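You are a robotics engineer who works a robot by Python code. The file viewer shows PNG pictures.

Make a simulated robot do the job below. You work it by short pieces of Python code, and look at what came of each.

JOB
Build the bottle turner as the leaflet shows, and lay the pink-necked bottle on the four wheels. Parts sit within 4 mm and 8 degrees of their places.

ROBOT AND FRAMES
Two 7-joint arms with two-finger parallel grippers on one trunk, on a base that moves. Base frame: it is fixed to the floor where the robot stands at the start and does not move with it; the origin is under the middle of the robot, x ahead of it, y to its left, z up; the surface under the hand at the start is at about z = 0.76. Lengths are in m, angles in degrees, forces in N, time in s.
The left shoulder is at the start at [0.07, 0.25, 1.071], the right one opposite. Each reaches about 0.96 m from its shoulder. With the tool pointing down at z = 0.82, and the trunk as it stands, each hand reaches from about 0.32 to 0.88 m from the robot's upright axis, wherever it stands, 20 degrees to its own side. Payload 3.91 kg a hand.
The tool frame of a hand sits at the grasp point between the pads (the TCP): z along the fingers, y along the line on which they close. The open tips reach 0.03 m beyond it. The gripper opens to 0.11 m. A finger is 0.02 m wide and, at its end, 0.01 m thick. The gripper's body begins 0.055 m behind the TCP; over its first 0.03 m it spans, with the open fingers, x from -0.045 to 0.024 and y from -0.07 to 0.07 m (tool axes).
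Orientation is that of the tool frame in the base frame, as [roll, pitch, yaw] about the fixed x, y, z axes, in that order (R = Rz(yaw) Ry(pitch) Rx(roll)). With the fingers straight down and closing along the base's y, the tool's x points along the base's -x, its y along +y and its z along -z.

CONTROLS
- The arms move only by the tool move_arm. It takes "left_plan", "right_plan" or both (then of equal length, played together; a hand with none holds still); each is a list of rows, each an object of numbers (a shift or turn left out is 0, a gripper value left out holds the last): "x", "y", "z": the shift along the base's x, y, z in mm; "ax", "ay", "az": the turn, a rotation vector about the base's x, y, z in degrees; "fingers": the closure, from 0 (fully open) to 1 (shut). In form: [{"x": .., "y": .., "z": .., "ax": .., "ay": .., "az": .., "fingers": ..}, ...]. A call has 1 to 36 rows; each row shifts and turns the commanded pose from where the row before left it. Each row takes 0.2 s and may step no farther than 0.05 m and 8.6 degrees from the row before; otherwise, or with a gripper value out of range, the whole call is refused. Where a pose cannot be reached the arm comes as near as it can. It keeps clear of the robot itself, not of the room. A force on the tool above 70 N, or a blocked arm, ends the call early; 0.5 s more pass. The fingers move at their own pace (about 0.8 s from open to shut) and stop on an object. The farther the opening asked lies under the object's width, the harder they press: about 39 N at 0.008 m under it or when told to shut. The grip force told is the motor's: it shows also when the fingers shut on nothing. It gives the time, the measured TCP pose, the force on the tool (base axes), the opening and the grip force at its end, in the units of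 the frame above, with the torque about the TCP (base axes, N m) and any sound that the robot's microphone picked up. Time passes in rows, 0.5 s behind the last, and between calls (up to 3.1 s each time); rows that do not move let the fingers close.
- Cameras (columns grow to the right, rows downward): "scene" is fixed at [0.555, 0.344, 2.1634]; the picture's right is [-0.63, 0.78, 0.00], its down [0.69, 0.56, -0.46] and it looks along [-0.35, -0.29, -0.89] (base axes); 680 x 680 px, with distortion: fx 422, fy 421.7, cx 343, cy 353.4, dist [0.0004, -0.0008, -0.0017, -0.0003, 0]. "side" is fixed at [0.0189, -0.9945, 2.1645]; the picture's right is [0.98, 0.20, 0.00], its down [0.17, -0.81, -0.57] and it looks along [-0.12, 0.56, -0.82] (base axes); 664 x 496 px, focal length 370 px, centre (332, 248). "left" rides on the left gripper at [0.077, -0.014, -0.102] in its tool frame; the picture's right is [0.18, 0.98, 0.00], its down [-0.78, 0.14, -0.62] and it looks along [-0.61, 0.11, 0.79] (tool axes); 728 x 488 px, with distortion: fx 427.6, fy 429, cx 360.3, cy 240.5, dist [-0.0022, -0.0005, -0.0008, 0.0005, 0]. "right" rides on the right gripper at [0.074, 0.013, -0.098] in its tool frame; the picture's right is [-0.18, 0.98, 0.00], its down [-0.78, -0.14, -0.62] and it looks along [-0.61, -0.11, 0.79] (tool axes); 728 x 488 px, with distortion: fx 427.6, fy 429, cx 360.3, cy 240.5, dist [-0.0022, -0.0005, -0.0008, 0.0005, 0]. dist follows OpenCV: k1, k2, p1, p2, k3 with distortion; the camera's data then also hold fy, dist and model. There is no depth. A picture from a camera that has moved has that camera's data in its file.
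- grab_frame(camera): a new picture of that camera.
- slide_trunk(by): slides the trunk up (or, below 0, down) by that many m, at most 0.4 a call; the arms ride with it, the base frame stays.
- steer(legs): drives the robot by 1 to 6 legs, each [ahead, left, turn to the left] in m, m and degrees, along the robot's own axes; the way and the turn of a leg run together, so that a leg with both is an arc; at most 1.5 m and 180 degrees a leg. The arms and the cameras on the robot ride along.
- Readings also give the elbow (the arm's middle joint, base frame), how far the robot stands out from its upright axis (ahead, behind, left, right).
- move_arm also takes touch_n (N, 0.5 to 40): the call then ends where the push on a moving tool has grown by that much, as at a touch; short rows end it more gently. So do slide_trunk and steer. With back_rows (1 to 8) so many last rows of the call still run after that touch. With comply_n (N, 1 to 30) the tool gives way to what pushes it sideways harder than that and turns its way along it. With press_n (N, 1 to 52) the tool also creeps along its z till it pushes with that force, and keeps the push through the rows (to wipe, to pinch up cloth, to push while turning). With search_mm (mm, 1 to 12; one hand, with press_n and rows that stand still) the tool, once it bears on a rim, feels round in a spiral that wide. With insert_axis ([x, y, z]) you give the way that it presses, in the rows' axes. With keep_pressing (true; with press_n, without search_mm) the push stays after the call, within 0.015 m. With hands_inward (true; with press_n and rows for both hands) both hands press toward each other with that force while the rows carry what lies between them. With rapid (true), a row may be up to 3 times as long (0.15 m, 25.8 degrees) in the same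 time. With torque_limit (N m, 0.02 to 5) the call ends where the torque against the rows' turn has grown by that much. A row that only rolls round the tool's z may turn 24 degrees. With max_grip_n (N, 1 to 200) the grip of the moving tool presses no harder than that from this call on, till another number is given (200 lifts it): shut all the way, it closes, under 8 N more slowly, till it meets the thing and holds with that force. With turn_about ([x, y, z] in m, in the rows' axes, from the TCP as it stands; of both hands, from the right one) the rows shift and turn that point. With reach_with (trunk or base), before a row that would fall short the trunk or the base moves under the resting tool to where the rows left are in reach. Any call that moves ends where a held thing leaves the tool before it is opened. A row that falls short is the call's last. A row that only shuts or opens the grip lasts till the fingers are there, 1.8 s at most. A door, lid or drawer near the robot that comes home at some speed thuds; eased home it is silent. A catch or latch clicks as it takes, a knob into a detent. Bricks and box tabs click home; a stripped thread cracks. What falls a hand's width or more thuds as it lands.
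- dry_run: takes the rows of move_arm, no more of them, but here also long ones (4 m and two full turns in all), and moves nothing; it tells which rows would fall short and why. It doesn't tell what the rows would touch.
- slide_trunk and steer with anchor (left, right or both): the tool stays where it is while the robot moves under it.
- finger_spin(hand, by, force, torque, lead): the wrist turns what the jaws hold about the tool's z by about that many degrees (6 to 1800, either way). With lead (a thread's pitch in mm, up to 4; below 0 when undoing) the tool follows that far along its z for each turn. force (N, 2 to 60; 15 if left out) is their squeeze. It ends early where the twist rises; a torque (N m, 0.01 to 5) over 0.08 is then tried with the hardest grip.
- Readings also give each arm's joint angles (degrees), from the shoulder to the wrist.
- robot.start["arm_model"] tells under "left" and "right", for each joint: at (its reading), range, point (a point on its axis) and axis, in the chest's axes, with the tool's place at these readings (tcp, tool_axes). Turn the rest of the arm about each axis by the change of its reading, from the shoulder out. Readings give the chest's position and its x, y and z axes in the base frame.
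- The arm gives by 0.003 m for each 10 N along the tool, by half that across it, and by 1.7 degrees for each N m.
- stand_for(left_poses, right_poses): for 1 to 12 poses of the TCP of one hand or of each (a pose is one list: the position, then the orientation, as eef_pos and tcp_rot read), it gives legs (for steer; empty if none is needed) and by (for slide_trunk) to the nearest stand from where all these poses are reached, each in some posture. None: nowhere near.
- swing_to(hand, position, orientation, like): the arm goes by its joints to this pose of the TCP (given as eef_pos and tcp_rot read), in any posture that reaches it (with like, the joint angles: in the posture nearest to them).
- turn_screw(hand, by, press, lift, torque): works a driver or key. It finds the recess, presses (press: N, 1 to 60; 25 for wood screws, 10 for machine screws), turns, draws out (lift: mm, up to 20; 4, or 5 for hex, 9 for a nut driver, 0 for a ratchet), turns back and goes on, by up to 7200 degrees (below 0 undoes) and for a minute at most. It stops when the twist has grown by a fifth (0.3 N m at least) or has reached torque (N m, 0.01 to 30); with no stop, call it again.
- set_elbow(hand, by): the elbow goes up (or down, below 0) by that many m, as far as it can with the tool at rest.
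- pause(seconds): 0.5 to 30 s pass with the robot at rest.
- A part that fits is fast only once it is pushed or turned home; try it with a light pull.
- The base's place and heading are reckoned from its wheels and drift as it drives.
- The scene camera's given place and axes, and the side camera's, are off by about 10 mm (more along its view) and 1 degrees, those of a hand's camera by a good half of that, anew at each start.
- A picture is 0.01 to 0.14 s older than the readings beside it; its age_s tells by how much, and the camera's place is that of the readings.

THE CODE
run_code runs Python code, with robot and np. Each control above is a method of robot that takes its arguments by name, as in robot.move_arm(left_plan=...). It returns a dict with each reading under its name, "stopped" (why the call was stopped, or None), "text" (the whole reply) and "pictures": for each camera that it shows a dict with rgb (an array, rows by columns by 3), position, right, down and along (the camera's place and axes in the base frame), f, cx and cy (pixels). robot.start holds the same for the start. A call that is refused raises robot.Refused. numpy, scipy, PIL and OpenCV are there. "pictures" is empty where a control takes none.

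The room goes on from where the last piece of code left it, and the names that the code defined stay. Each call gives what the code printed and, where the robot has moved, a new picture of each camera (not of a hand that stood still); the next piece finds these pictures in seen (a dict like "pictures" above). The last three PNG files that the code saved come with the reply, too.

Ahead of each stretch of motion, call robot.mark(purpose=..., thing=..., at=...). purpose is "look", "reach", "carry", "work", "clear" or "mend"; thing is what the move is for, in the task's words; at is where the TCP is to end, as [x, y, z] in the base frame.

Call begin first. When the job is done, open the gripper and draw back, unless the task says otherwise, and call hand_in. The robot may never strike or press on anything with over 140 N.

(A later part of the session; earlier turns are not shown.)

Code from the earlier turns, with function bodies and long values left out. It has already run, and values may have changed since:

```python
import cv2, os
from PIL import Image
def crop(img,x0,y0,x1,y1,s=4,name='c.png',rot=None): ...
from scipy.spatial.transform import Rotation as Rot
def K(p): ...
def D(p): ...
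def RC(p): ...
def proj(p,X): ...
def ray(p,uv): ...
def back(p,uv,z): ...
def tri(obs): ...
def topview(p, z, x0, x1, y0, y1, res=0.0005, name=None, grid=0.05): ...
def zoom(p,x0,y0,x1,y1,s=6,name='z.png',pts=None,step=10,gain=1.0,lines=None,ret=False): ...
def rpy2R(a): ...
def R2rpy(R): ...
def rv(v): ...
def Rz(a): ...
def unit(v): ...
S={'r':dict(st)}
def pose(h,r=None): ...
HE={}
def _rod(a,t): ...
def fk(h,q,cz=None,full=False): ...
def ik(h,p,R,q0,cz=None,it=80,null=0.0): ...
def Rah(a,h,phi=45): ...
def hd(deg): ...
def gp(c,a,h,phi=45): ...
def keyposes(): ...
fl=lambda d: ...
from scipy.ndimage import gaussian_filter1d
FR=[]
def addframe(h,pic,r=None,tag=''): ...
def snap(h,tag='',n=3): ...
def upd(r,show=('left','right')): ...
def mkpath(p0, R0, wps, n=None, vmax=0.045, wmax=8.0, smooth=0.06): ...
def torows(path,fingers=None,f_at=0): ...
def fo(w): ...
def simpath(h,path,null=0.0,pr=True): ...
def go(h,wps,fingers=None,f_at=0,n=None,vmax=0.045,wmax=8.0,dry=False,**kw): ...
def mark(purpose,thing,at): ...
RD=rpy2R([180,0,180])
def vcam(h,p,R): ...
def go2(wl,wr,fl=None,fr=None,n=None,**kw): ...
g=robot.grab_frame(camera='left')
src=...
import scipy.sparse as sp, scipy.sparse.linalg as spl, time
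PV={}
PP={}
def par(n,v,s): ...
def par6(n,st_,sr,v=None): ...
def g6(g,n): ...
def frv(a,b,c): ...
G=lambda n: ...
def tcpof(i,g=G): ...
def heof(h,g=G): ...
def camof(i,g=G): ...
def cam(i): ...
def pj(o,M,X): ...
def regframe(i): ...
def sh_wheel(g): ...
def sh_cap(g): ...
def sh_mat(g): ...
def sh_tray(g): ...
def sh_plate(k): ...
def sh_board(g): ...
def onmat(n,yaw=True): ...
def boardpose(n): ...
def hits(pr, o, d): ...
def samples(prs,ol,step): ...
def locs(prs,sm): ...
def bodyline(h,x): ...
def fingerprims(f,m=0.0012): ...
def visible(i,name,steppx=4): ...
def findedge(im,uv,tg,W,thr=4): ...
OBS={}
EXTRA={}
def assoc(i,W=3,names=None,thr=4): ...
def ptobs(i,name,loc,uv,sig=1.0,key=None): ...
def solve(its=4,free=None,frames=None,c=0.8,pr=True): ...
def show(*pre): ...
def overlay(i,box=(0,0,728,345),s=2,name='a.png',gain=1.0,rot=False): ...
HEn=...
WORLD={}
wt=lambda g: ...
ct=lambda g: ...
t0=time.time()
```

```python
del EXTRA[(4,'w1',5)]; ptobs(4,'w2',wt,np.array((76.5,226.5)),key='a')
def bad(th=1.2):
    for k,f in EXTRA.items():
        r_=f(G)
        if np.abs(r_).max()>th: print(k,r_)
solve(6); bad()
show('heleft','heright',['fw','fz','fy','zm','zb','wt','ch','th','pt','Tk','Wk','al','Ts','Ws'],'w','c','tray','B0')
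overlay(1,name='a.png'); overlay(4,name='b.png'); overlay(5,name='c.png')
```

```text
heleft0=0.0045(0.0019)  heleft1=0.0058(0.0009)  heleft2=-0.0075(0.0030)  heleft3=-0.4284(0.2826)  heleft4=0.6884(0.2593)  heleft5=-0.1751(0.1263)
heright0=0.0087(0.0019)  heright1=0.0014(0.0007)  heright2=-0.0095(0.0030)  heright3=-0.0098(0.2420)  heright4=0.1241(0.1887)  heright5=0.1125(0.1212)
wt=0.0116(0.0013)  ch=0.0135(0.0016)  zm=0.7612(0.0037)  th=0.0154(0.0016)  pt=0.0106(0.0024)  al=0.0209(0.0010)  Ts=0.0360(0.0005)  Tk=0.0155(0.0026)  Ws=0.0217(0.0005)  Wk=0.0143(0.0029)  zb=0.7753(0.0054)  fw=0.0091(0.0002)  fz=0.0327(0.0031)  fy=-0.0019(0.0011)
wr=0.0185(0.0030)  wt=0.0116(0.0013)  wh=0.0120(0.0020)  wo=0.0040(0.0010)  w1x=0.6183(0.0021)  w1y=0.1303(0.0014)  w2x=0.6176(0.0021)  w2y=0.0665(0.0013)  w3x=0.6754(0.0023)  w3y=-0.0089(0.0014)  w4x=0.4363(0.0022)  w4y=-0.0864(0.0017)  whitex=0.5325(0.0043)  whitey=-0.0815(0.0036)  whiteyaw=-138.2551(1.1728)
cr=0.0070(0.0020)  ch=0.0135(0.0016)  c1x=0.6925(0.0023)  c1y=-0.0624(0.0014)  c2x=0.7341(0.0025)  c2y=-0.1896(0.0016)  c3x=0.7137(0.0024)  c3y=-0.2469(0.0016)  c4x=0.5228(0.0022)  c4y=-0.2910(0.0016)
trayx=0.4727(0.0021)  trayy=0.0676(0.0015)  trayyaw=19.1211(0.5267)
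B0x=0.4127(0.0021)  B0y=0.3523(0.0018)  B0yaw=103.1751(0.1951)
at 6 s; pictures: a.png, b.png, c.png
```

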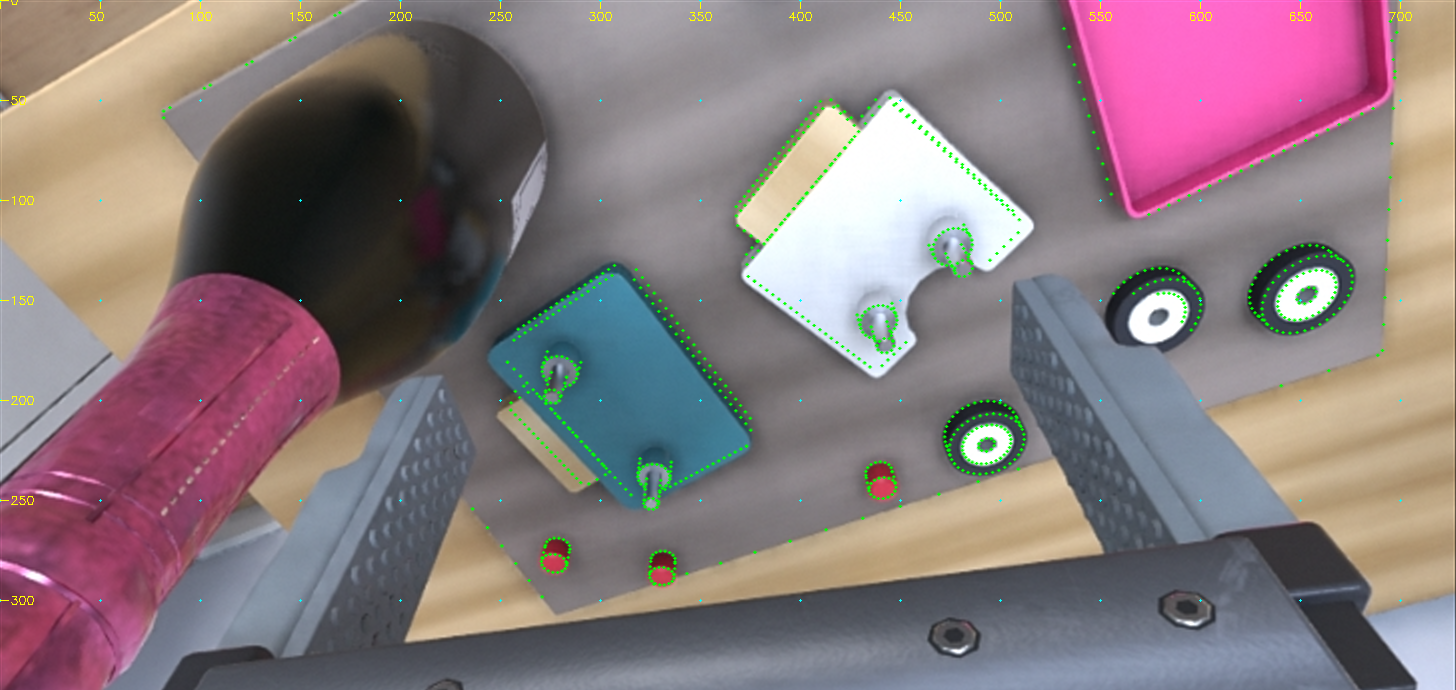

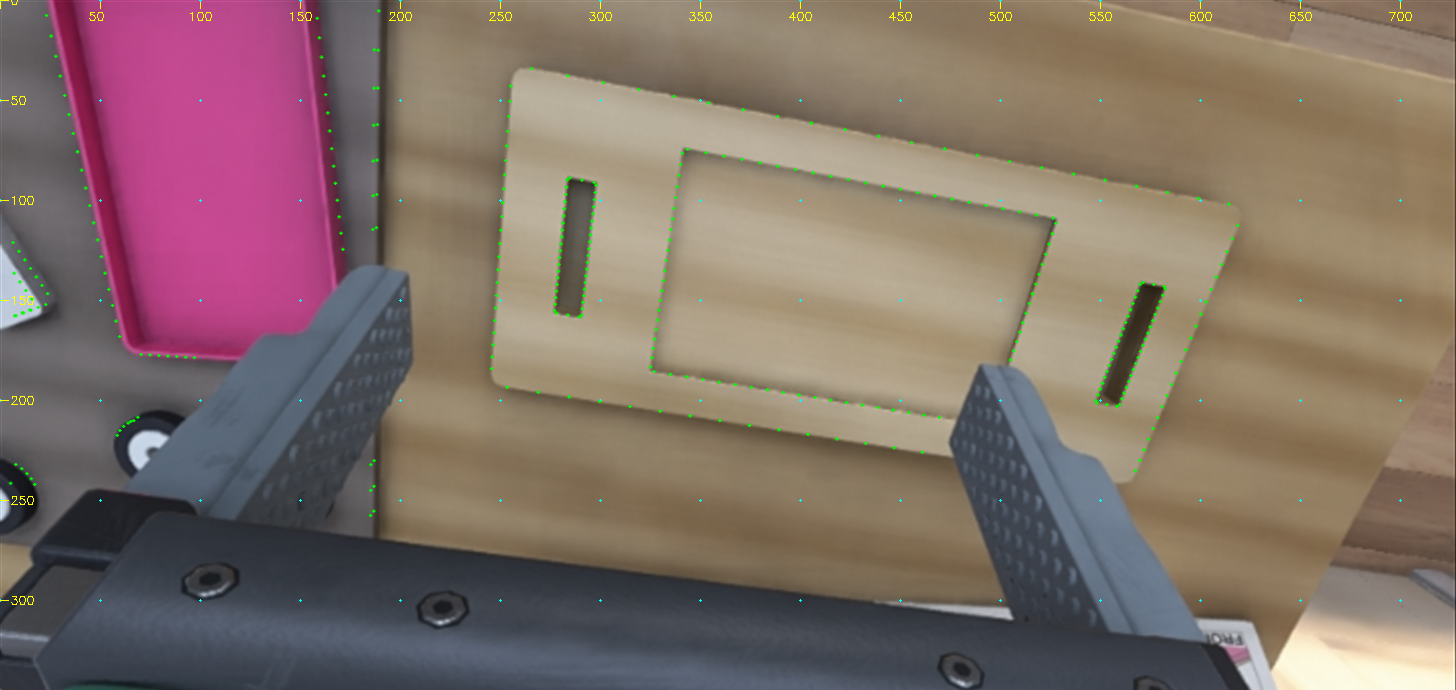

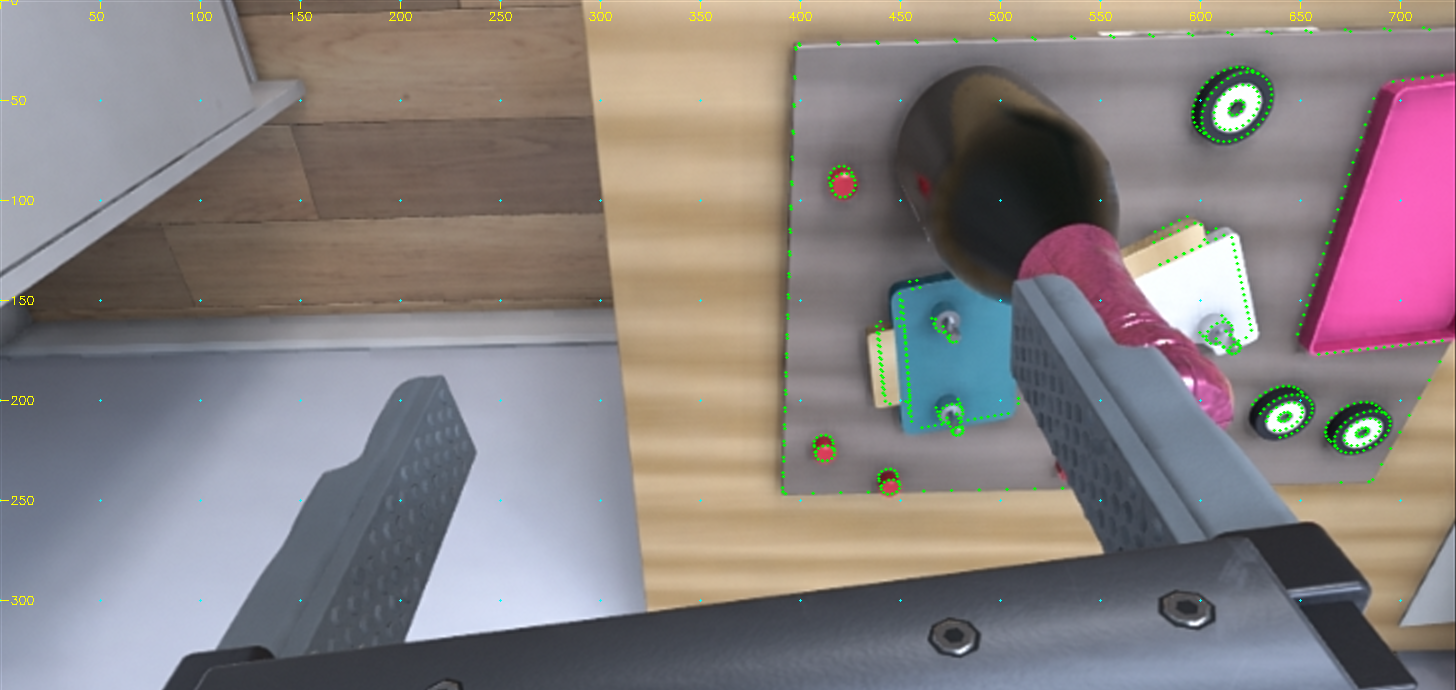

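```python
for n,k,lst in [('teal','T',[(0,-1,(241.5,178.5)),(-1,-1,(306.5,133.5)),(-1,1,(377.5,222.5)),(0,1,(316,257))]),('white','W',[(0,1,(369.5,138)),(0,-1,(447,46.5)),(-1,-1,(518.5,112.5)),(-1,1,(438.5,190))])]:
    for a,b,uv in lst: ptobs(1,n,lambda g,a=a,b=b,k=k:[a*g(k+'H'),b*g(k+'W'),g('pt')],np.array(uv),key=('c',a,b))
for n,b,uv in [('teal',-1,(247.5,207.5)),('teal',1,(286.5,247)),('white',1,(367,110)),('white',-1,(414.5,51))]: ptobs(1,n,lambda g,b=b:[g('nl'),b*g('nw'),g('pt')],np.array(uv),key=('n',b))
EXTRA[('zb',)]=lambda g:np.array([(g('zb')-(g('zm')-g('mt')+g('bt')))/0.0003])
solve(3)
for W in(3,2.5,2):
    for i in range(len(FR)): assoc(i,W)
    solve(3)
bad(1.5)
SH=['wr','wt','wh','wo','cr','ch','thx','thy','th','mt']; SP=['pt','nl','nw','kr','ar','al','TH','TW','Ta','Ts','Tk','WH','WW','Wa','Ws','Wk']; SB=['zb','bhx','bhy','bt','sT','sW','shx','shy','rc','rhx','rhy']
show('heleft','heright',['fw','fz','fy','zm','zb'],SH,SP,SB,'tray','B0')
overlay(1,(220,20,560,320),4,name='a.png'); overlay(0,(0,0,330,200),4,name='b.png')
```

```text
n 2824 median|r| 0.177
n 2871 median|r| 0.156
n 2872 median|r| 0.155
(4, 'w2', 'a') [1.7334 0.747 ]
heleft0=0.0043(0.0015)  heleft1=0.0045(0.0005)  heleft2=-0.0095(0.0028)  heleft3=-0.7925(0.1394)  heleft4=0.2719(0.1169)  heleft5=-0.2930(0.0888)
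heright0=0.0089(0.0015)  heright1=0.0010(0.0004)  heright2=-0.0116(0.0027)  heright3=-0.3340(0.1044)  heright4=-0.0089(0.1027)  heright5=0.1203(0.0850)
zm=0.7619(0.0029)  zb=0.7786(0.0033)  fw=0.0092(0.0002)  fz=0.0328(0.0030)  fy=-0.0013(0.0009)
wr=0.0199(0.0001)  wt=0.0104(0.0001)  wh=0.0129(0.0001)  wo=0.0043(0.0001)  cr=0.0076(0.0001)  ch=0.0118(0.0003)  mt=0.0021(0.0005)  thx=0.0849(0.0003)  thy=0.0500(0.0002)  th=0.0145(0.0004)
pt=0.0111(0.0002)  nl=0.0175(0.0001)  nw=0.0299(0.0002)  kr=0.0079(0.0001)  ar=0.0036(0.0001)  al=0.0206(0.0003)  TH=0.0796(0.0002)  TW=0.0578(0.0002)  Ta=0.0322(0.0002)  Ts=0.0359(0.0001)  Tk=0.0144(0.0003)  WH=0.0850(0.0002)  WW=0.0480(0.0001)  Wa=0.0571(0.0002)  Ws=0.0216(0.0001)  Wk=0.0142(0.0004)
zb=0.7786(0.0033)  bhx=0.1638(0.0008)  bhy=0.0696(0.0003)  bt=0.0190(0.0015)  sT=0.1351(0.0006)  sW=-0.1312(0.0006)  shx=0.0062(0.0001)  shy=0.0299(0.0002)  rc=-0.0051(0.0002)  rhx=0.0852(0.0004)  rhy=0.0502(0.0002)
trayx=0.4695(0.0015)  trayy=0.0692(0.0005)  trayyaw=19.0792(0.1358)
B0x=0.4100(0.0015)  B0y=0.3532(0.0010)  B0yaw=103.1715(0.1043)
at 6 s; pictures: a.png, b.png
```

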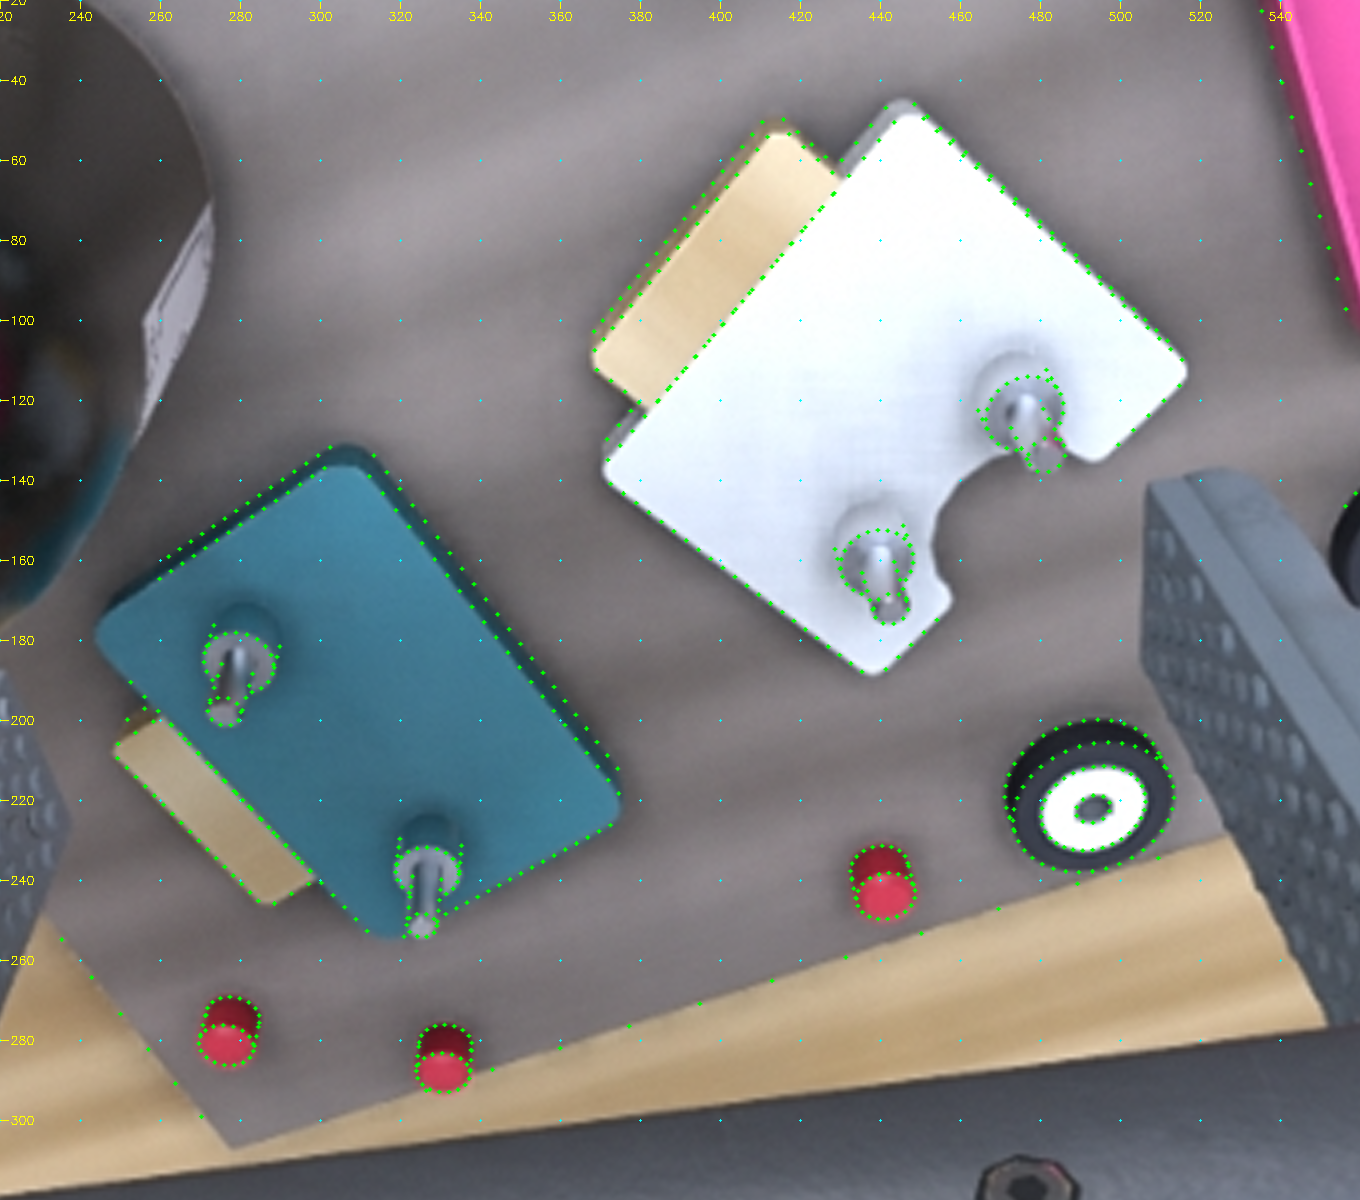

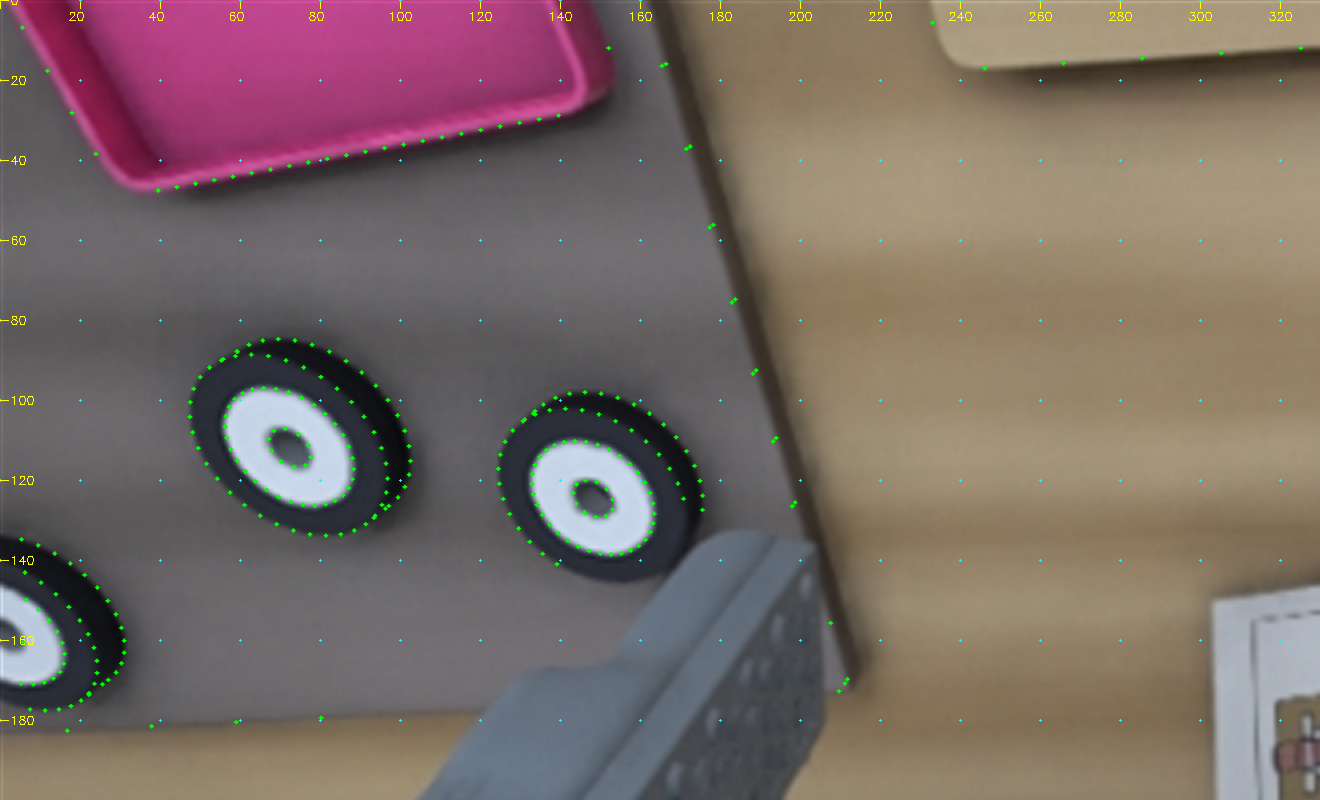

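```python
del EXTRA[(4,'w2','a')]
par('mt',0.006,0.001)
for W in(2,1.5):
    for i in range(len(FR)): assoc(i,W)
    solve(2)
show(['fw','fz','fy','zm','zb','mt'],SB)
def obj(n,i=None):
    i=len(FR)-1 if i is None else i
    return WORLD[n][1](G,i)
def traygrasp():
    t,R=obj('tray'); return t+R@[0.05,0,0.0065+G('fz')],R@RD
p,R=traygrasp(); print(p)
mark('reach','tray',p)
S['cmd']={}
tgt=p+[0,0,0.06]
go('left',[(tgt+[-0.02,0.03,0.05],R),(tgt,R)])
print(tgt,R2rpy(R))
def look(h,tag='',Ws=(6,3,2),free=None,allsolve=True):
    i=snap(h,tag); regframe(i)
    fr=lambda n:n.startswith('f%d_'%i) or (free is not None and n.startswith(free))
    for W in Ws:
        assoc(i,W); solve(3,free=fr,frames=[i],c=max(0.8,W/2),pr=W==Ws[-1])
    if allsolve:
        solve(2); assoc(i,2); solve(1)
    p,R=tcpof(i); print('tcp est',p,R2rpy(R)); show('f%d_'%i)
    return i
i=look('left','pretray'); overlay(i)
show('heleft',['fw','fz','fy','zm','zb','mt'],'tray')
```

```text
n 2868 median|r| 0.157
n 2843 median|r| 0.152
zm=0.7619(0.0029)  mt=0.0035(0.0005)  zb=0.7778(0.0033)  fw=0.0092(0.0002)  fz=0.0328(0.0030)  fy=-0.0014(0.0009)
zb=0.7778(0.0033)  bhx=0.1640(0.0008)  bhy=0.0697(0.0003)  bt=0.0195(0.0015)  sT=0.1353(0.0006)  sW=-0.1313(0.0006)  shx=0.0062(0.0001)  shy=0.0299(0.0002)  rc=-0.0050(0.0002)  rhx=0.0854(0.0004)  rhy=0.0503(0.0002)
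[0.5169 0.0854 0.8012]
t 7.7 stopped None chest [0.0043, -0.0013, 1.2517] {"left joints allow a turn about the tool's z of": [270.0, -100.0]}
  left [0.5178, 0.0872, 0.8597] [179.8, -0.3, -160.5] F [-0.3, 0.0, 0.2] T [-0.01, -0.01, -0.02] op 0.1099 gf 0.1 q [66.8, 30.1, -91.0, 102.4, 67.6, -82.3, 93.5] el [0.3967, 0.4332, 1.1111]
[0.5169 0.0854 0.8612] [-180.        0.     -160.9361]
frame 6 left pretray
n 341 median|r| 0.462
n 3184 median|r| 0.161
n 3188 median|r| 0.16
tcp est [0.5158 0.0854 0.8598] [ 179.6648   -0.4787 -160.6864]
f6_0=-0.0013(0.0005)  f6_1=-0.0013(0.0006)  f6_2=-0.0008(0.0006)  f6_3=0.0177(0.0898)  f6_4=0.1463(0.0939)  f6_5=-0.1180(0.0667)
heleft0=0.0051(0.0013)  heleft1=0.0045(0.0004)  heleft2=-0.0105(0.0027)  heleft3=-0.7969(0.1067)  heleft4=0.2934(0.0981)  heleft5=-0.3081(0.0822)
zm=0.7636(0.0028)  mt=0.0036(0.0005)  zb=0.7775(0.0028)  fw=0.0093(0.0002)  fz=0.0332(0.0029)  fy=-0.0008(0.0008)
trayx=0.4693(0.0013)  trayy=0.0691(0.0005)  trayyaw=19.1242(0.1227)
at 8 s; pictures: scene, left, side, a.png
```

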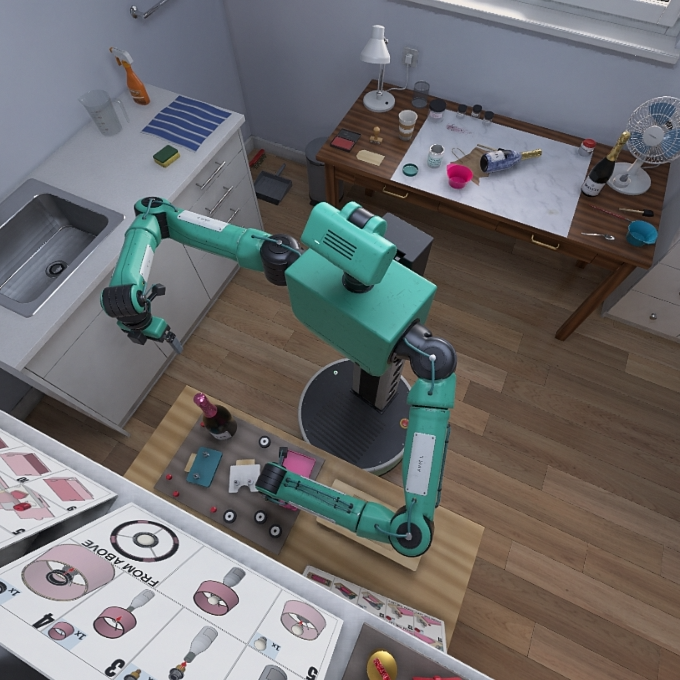

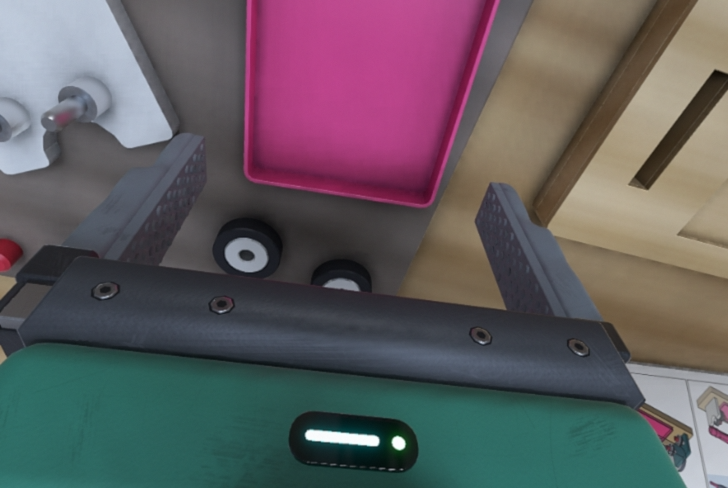

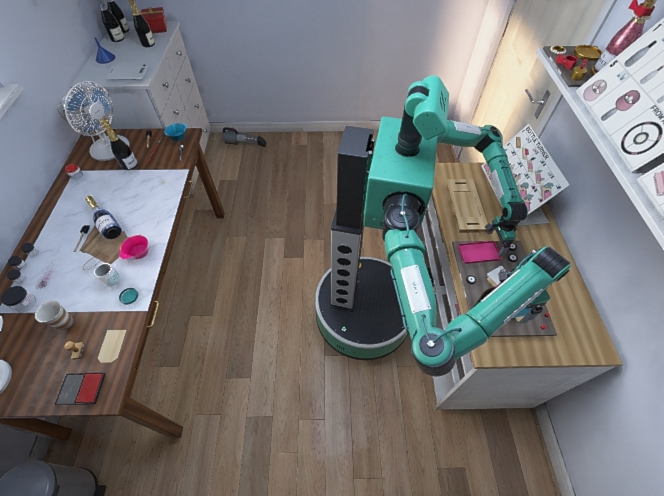

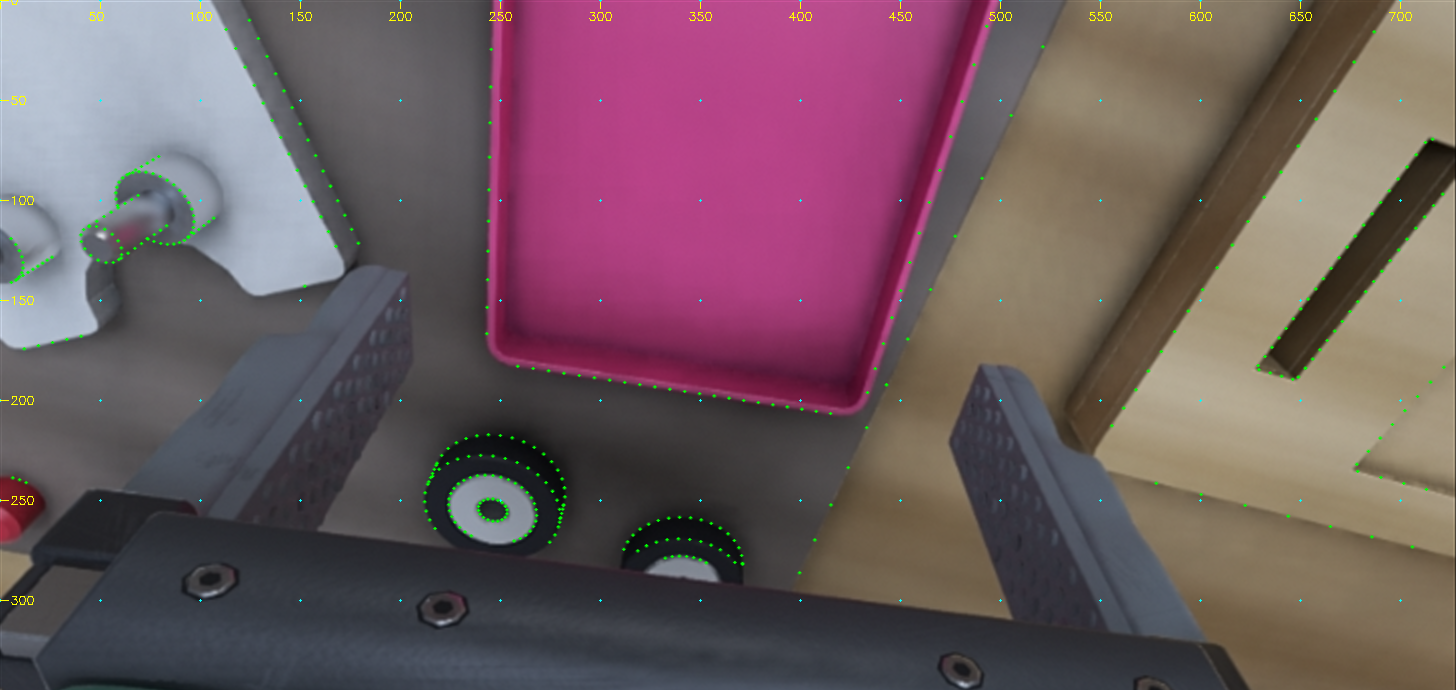

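```python
def sh_mat(g): return [('B',0,0,g('mhx'),g('mhy'),-g('mt'),0,0.002,'T')]
WORLD['mat']=(sh_mat,WORLD['mat'][1])
for f in FR: f['objs']['mat']=WORLD['mat']
par('mt',0.006,0.001)
for W in(4,2,1.5):
    for k in range(len(FR)): assoc(k,W,names=['mat'] if W>2 else None)
    solve(2)
show(['fw','fz','fy','zm','zb','mt'],SB,SH,SP)
EST={}
def cur(h): return EST[h] if h in EST else pose(h)
def go(h,wps,fingers=None,f_at=0,n=None,vmax=0.045,wmax=8.0,dry=False,pre=(),post=(),**kw):
    path=mkpath(*cur(h),wps,n,vmax,wmax); rows=list(pre)+torows(path,fingers,f_at)+list(post)
    if dry:
        print(len(rows),'rows:',robot.dry_run(**{h+'_plan':rows})['text']); simpath(h,path); return
    r=upd(robot.move_arm(**{h+'_plan':rows},**kw),(h,))
    if r['stopped'] is None and not(set(kw)&{'comply_n','press_n'}): EST[h]=path[-1]
    else: EST.pop(h,None)
    print('  off target mm',np.round((pose(h)[0]-path[-1][0])*1000,1),'deg',np.round(Rot.from_matrix(pose(h)[1]@path[-1][1].T).as_rotvec(degrees=True),2))
    return r
_look=look
def look(h,tag='',Ws=(6,3,2),free=None,allsolve=True):
    i=_look(h,tag,Ws,free,allsolve); EST[h]=tcpof(i); return i
EST['left']=tcpof(6)
p,R=traygrasp(); print(p)
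go('left',[(p,R)],vmax=0.02,post=[{},{'fingers':1.0}],max_grip_n=30)
i=snap('left','traygrip'); regframe(i)
zoom(FR[i],130,100,560,300,3,'a.png',step=20)
```

```text
n 3058 median|r| 0.15
n 3079 median|r| 0.148
n 3053 median|r| 0.147
zm=0.7638(0.0028)  mt=0.0066(0.0009)  zb=0.7766(0.0028)  fw=0.0093(0.0002)  fz=0.0336(0.0029)  fy=-0.0007(0.0008)
zb=0.7766(0.0028)  bhx=0.1649(0.0005)  bhy=0.0700(0.0002)  bt=0.0195(0.0010)  sT=0.1360(0.0004)  sW=-0.1319(0.0004)  shx=0.0062(0.0001)  shy=0.0301(0.0002)  rc=-0.0050(0.0002)  rhx=0.0858(0.0003)  rhy=0.0506(0.0002)
wr=0.0199(0.0000)  wt=0.0103(0.0001)  wh=0.0129(0.0000)  wo=0.0043(0.0001)  cr=0.0077(0.0001)  ch=0.0118(0.0003)  mt=0.0066(0.0009)  thx=0.0849(0.0003)  thy=0.0500(0.0001)  th=0.0139(0.0003)
pt=0.0110(0.0002)  nl=0.0175(0.0001)  nw=0.0298(0.0001)  kr=0.0079(0.0000)  ar=0.0038(0.0001)  al=0.0202(0.0002)  TH=0.0795(0.0002)  TW=0.0578(0.0001)  Ta=0.0322(0.0002)  Ts=0.0359(0.0001)  Tk=0.0143(0.0003)  WH=0.0849(0.0002)  WW=0.0480(0.0001)  Wa=0.0570(0.0002)  Ws=0.0215(0.0001)  Wk=0.0143(0.0002)
[0.5165 0.0856 0.8039]
t 12.4 stopped None chest [0.0044, -0.0013, 1.2517] {'left_mean force': [-0.01, 0.1, 0.06], 'right_mean force': [0.06, 0.0, -0.07], "left joints allow a turn about the tool's z of": [270.0, -130.0]}
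  left [0.5191, 0.0876, 0.8053] [-179.8, 0.3, -160.6] F [-1.2, -0.5, 0.1] T [0.01, 0.0, -0.01] op 0.0007 gf 34.8 q [62.1, 28.9, -92.6, 97.6, 62.7, -77.7, 91.6] el [0.3897, 0.4247, 1.0835]
  off target mm [2.6 2.  1.4] deg [-0.09 -0.35  0.32]
frame 7 left traygrip
at 12 s; pictures: scene, left, side, a.png
```

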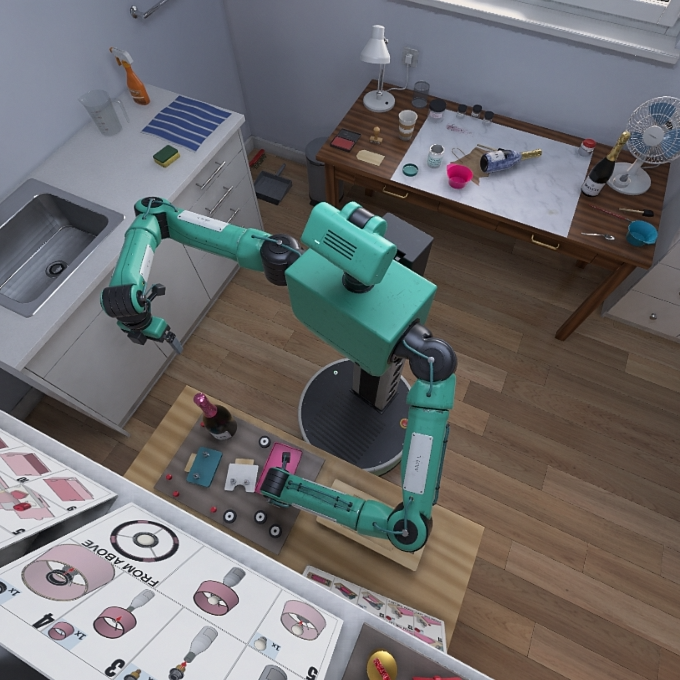

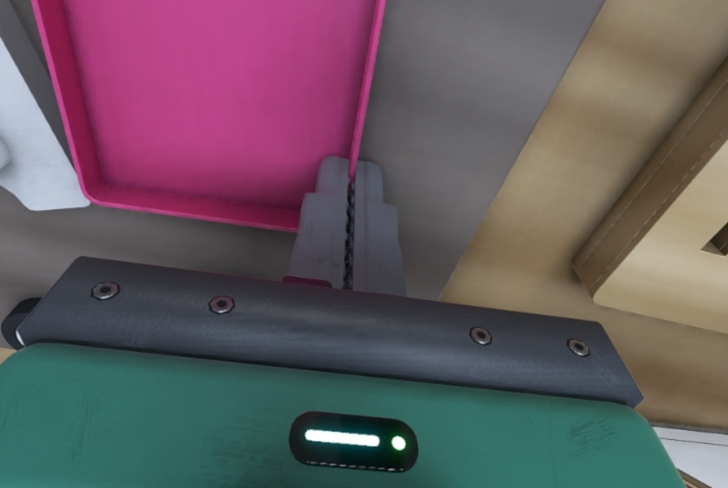

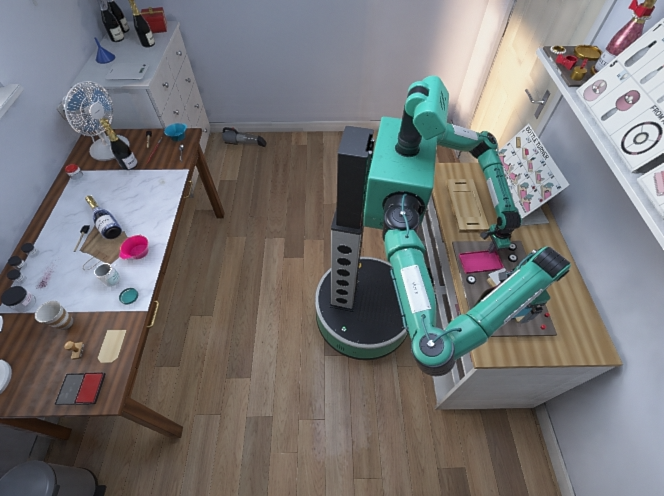

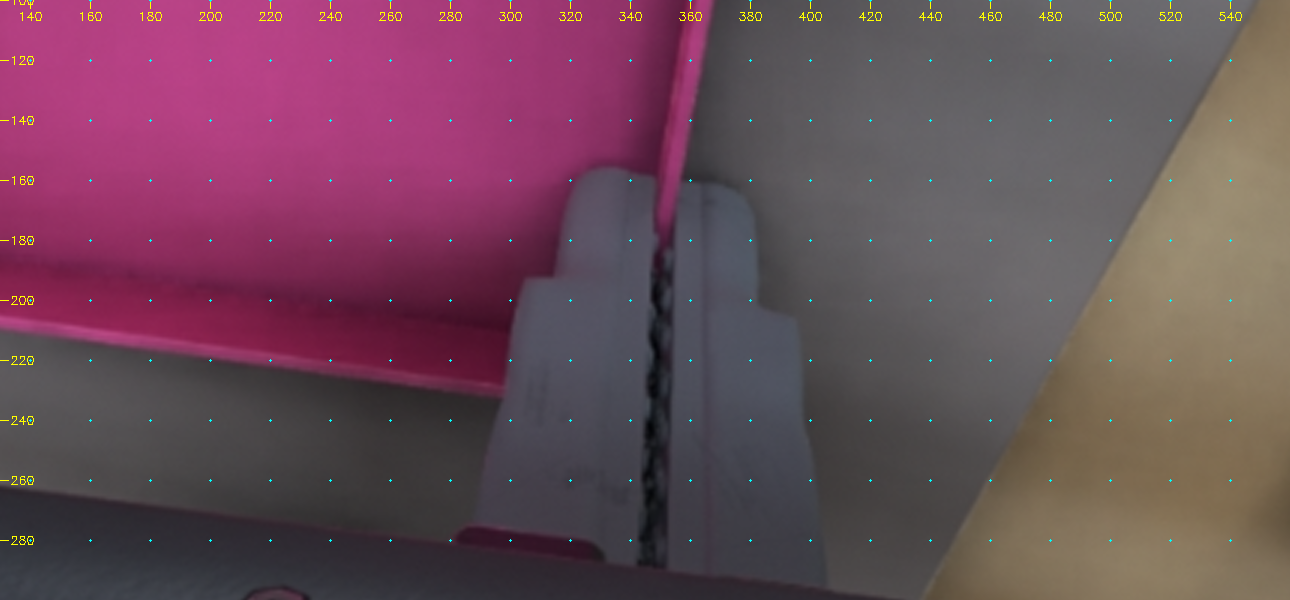

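```python
def moved(n,new,shape=None,dx=0,dy=0,da=0,old=None,i=None):
    old=old or n; yaw=(old+'yaw') in PV
    par(new+'x',G(old+'x')+dx,.02); par(new+'y',G(old+'y')+dy,.02)
    if yaw: par(new+'yaw',G(old+'yaw')+da,10)
    WORLD[n]=(WORLD[n][0],onmat(new,yaw))
    if i is not None: FR[i]['objs'][n]=WORLD[n]
moved('tray','tray2',dx=0.016,dy=-0.046,i=7); moved('white','white2',dy=-0.008,i=7)
ptobs(7,'tray',lambda g:[g('thx'),-g('thy'),g('th')],np.array((81.5,203.5)),2,key='a')
ptobs(7,'white',lambda g:[-g('WH'),-g('WW'),g('pt')],np.array((93,206)),4,key='a')
ptobs(7,'tool',lambda g:[g('fw'),0,g('fz')],np.array((353.3,159.3)),0.7,key='a')
fr=lambda n:n.startswith(('f7_','tray2','white2'))
solve(3,free=fr,frames=[7])
del EXTRA[(7,'tray','a')],EXTRA[(7,'white','a')]
for W in(8,5,3,2):
    assoc(7,W); solve(3,free=fr,frames=[7],c=max(.8,W/2))
solve(2); assoc(7,2); solve(1)
show('f7_','tray','white',['fw','fz','fy','zm','zb','th'],'heleft'); print(tcpof(7)[0],R2rpy(tcpof(7)[1]))
overlay(7)
zoom(FR[7],310,140,400,220,12,'b.png',gain=1.4)
```

```text
n 83 median|r| 0.184
n 88 median|r| 0.14
n 88 median|r| 0.142
n 89 median|r| 0.133
n 3142 median|r| 0.146
n 3140 median|r| 0.146
f7_0=-0.0009(0.0005)  f7_1=-0.0006(0.0005)  f7_2=-0.0008(0.0005)  f7_3=-0.0234(0.0880)  f7_4=-0.0086(0.1055)  f7_5=0.0637(0.1053)
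trayx=0.4693(0.0012)  trayy=0.0692(0.0005)  trayyaw=19.0876(0.1170)  tray2x=0.4751(0.0013)  tray2y=0.0192(0.0005)  tray2yaw=19.6815(0.2085)
whitex=0.5297(0.0012)  whitey=-0.0795(0.0004)  whiteyaw=-138.3271(0.1097)  white2x=0.5311(0.0014)  white2y=-0.0843(0.0006)  white2yaw=-145.5807(0.3697)
zm=0.7646(0.0027)  th=0.0139(0.0003)  zb=0.7775(0.0027)  fw=0.0094(0.0002)  fz=0.0337(0.0028)  fy=-0.0005(0.0008)
heleft0=0.0057(0.0012)  heleft1=0.0043(0.0003)  heleft2=-0.0105(0.0027)  heleft3=-0.7002(0.0953)  heleft4=0.3110(0.0947)  heleft5=-0.2691(0.0810)
[0.5179 0.0865 0.8037] [-179.7729    0.1624 -160.6471]
at 12 s; pictures: a.png, b.png
```

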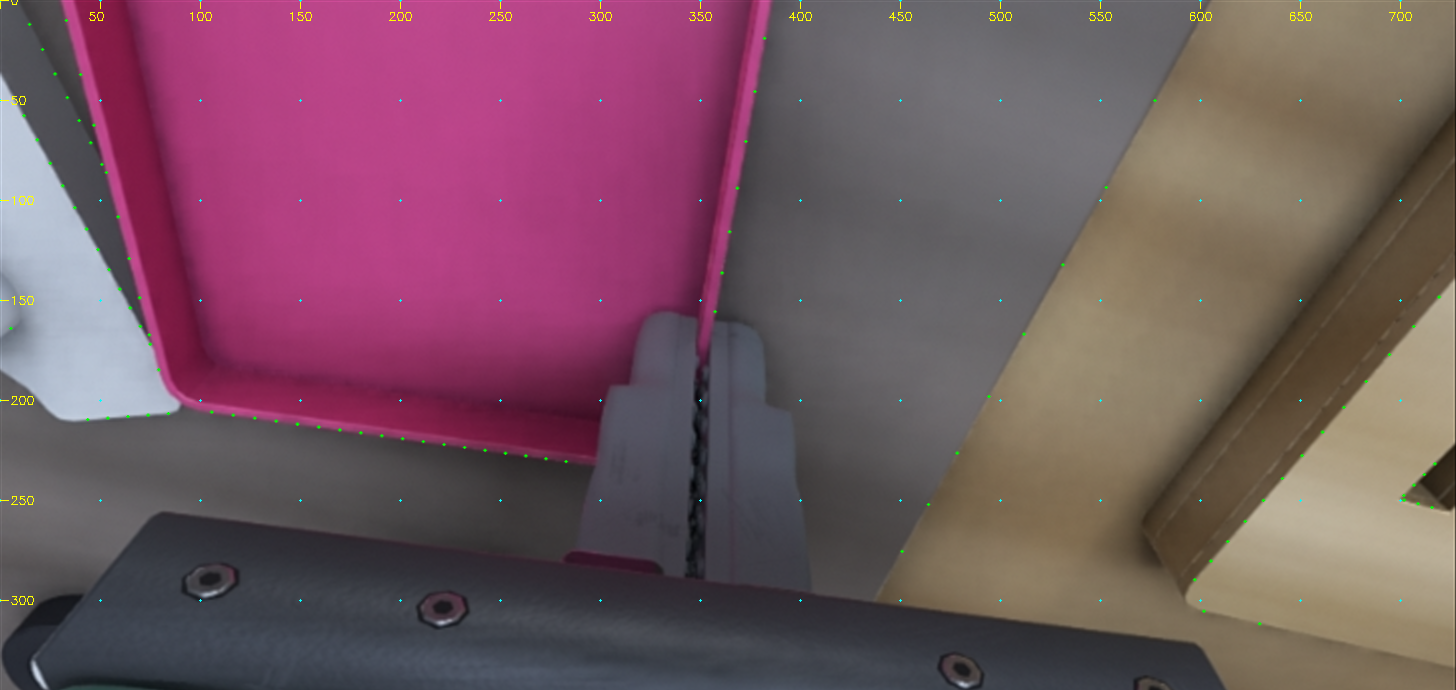

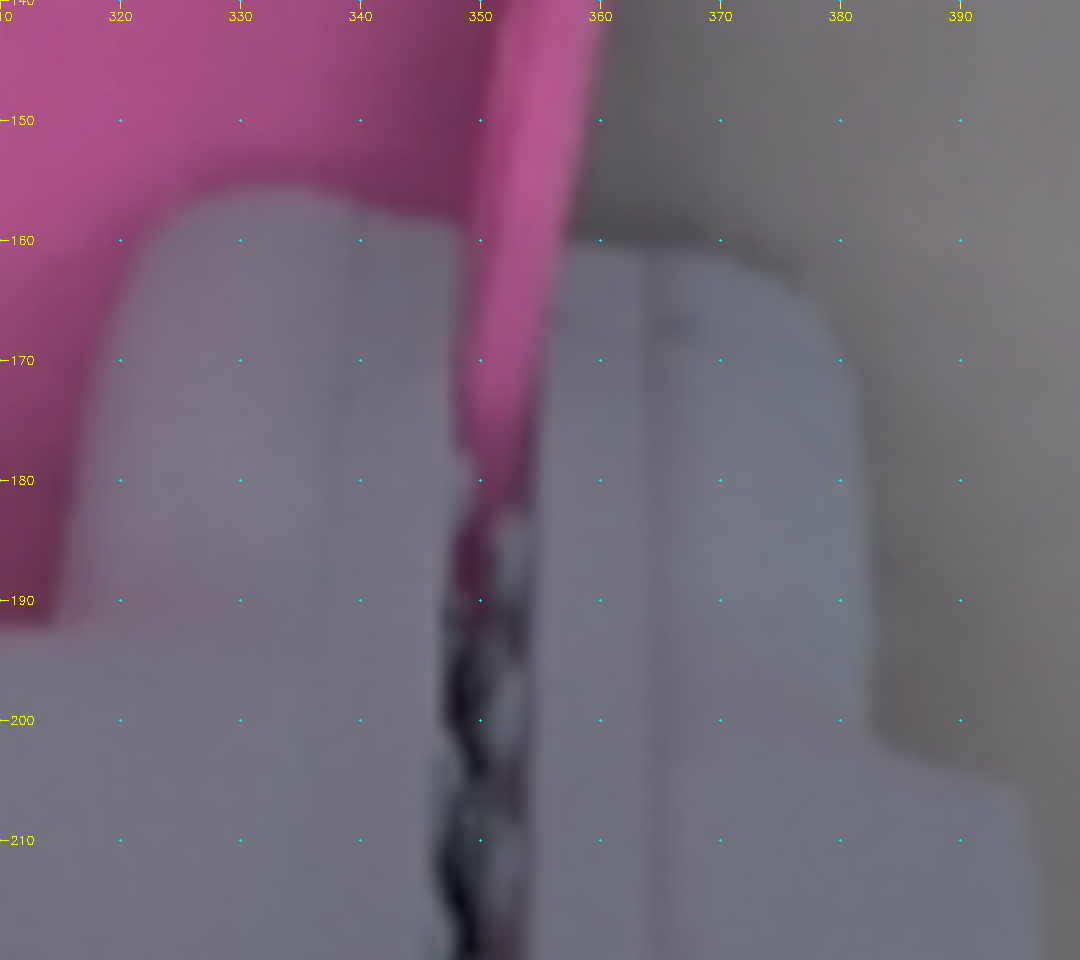

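```python
par('fy',0.0005,0.0004); solve(2); show(['fw','fz','fy','zm','zb','th'],'heleft')
def inhand(n,key,i,st_=0.003,sr=3):
    t,R=FR[i]['objs'][n][1](G,i); p,Q=tcpof(i); t0=Q.T@(t-p); R0=Q.T@R; par6(key,st_,sr)
    c0=np.array([0,0,G('fz')-0.005])
    def rel(g):
        dt,dR=g6(g,key); return c0+dR@(t0-c0)+dt,dR@R0
    def pl(g,k):
        p,Q=tcpof(k,g); t,R=rel(g); return p+Q@t,Q@R
    WORLD[n]=(WORLD[n][0],pl); REL[n]=rel
REL={}
def toolfor(n,t,R):
    tr,Rr=REL[n](G); Q=R@Rr.T; return t-Q@tr,Q
inhand('tray','hTray',7)
EST['left']=tcpof(7)
def trayplace(dz):
    t,R=obj('board'); return toolfor('tray',t+R@[G('rc'),0,dz],R)
p0,R0=cur('left'); p1,R1=trayplace(0.022); print(p1,R2rpy(R1))
wp=[(p0+[0,0.005,0.05],R0,1.6),(p0+[-0.02,0.04,0.085],Rz(8)@R0),(p1+[0.005,-0.01,0.03],R1),(p1,R1,2)]
go('left',wp,dry=True,wmax=7)
```

```text
n 3140 median|r| 0.146
zm=0.7654(0.0026)  th=0.0139(0.0003)  zb=0.7783(0.0026)  fw=0.0095(0.0001)  fz=0.0350(0.0026)  fy=0.0003(0.0004)
heleft0=0.0069(0.0006)  heleft1=0.0042(0.0003)  heleft2=-0.0113(0.0026)  heleft3=-0.6971(0.0953)  heleft4=0.3057(0.0947)  heleft5=-0.2744(0.0809)
[0.3474 0.3996 0.8386] [-179.7782    0.1634  -77.0925]
17 rows: every row is in reach
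0 [0.518 0.087 0.804] [ 62.  29. -93.  97.  63. -77.  91.] 0.0 [0.39 0.42 1.08]
4 [0.495 0.133 0.888] [ 66.  38. -89. 111.  68. -84. 102.] 0.0 [0.37 0.48 1.12]
8 [0.442 0.227 0.881] [ 61.  54. -86. 121.  65. -82. 125.] 0.0 [0.29 0.56 1.13]
12 [0.39  0.322 0.874] [ 54.  71. -84. 127.  63. -75. 143.] 0.0 [0.19 0.62 1.17]
16 [0.349 0.397 0.848] [ 48.  82. -85. 127.  61. -65. 154.] 0.0 [0.13 0.64 1.2 ]
17 [0.347 0.4   0.839] [ 47.  82. -86. 126.  60. -64. 154.] 0.0 [0.13 0.64 1.2 ]
at 12 s; pictures: scene, side
```

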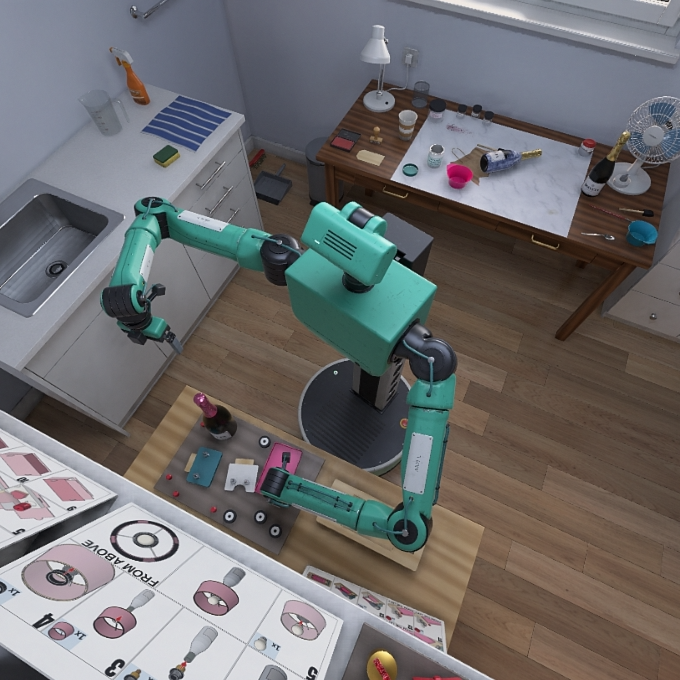

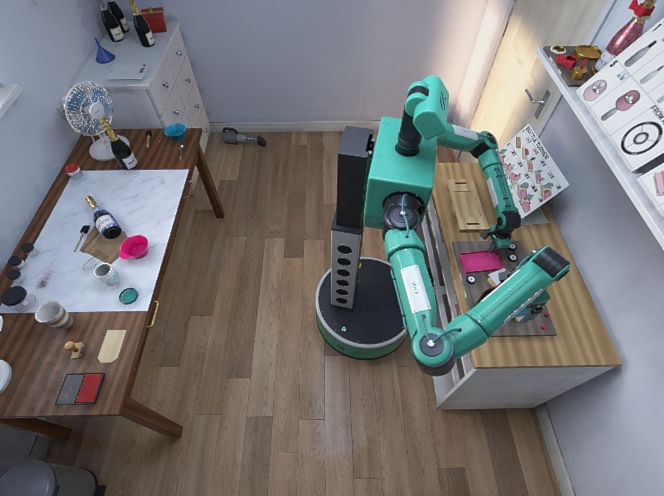

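```python
mark('carry','tray',trayplace(-0.004)[0])
go('left',[(p0+[-0.003,0.012,0.055],R0)],vmax=0.018)
i=look('left','traylift',Ws=(12,8,5,3,2),free='hTray'); overlay(i); show('hTray')
```

```text
t 13.9 stopped None chest [0.0044, -0.0012, 1.2512] {"left joints allow a turn about the tool's z of": [270.0, -110.0]}
  left [0.5149, 0.0983, 0.8596] [-179.8, 0.3, -160.6] F [-0.5, 0.4, -0.2] T [0.05, -0.02, 0.05] op 0.0006 gf 34.4 q [66.2, 32.0, -90.6, 103.9, 66.6, -82.0, 93.0] el [0.3923, 0.4461, 1.1093]
  off target mm [ 0.1 -0.5  0.9] deg [ 0.07 -0.12  0.05]
frame 8 left traylift
n 268 median|r| 0.178
n 3408 median|r| 0.147
n 3413 median|r| 0.147
tcp est [0.5145 0.098  0.8593] [-179.8357    0.1735 -160.7157]
f8_0=-0.0007(0.0004)  f8_1=-0.0004(0.0004)  f8_2=-0.0006(0.0004)  f8_3=-0.0032(0.0785)  f8_4=0.0094(0.0900)  f8_5=-0.0197(0.0602)
hTray0=0.0002(0.0010)  hTray1=0.0001(0.0003)  hTray2=-0.0004(0.0020)  hTray3=-0.0644(0.4946)  hTray4=-0.2851(0.5442)  hTray5=0.1725(0.3006)
at 14 s; pictures: scene, left, side, a.png
```

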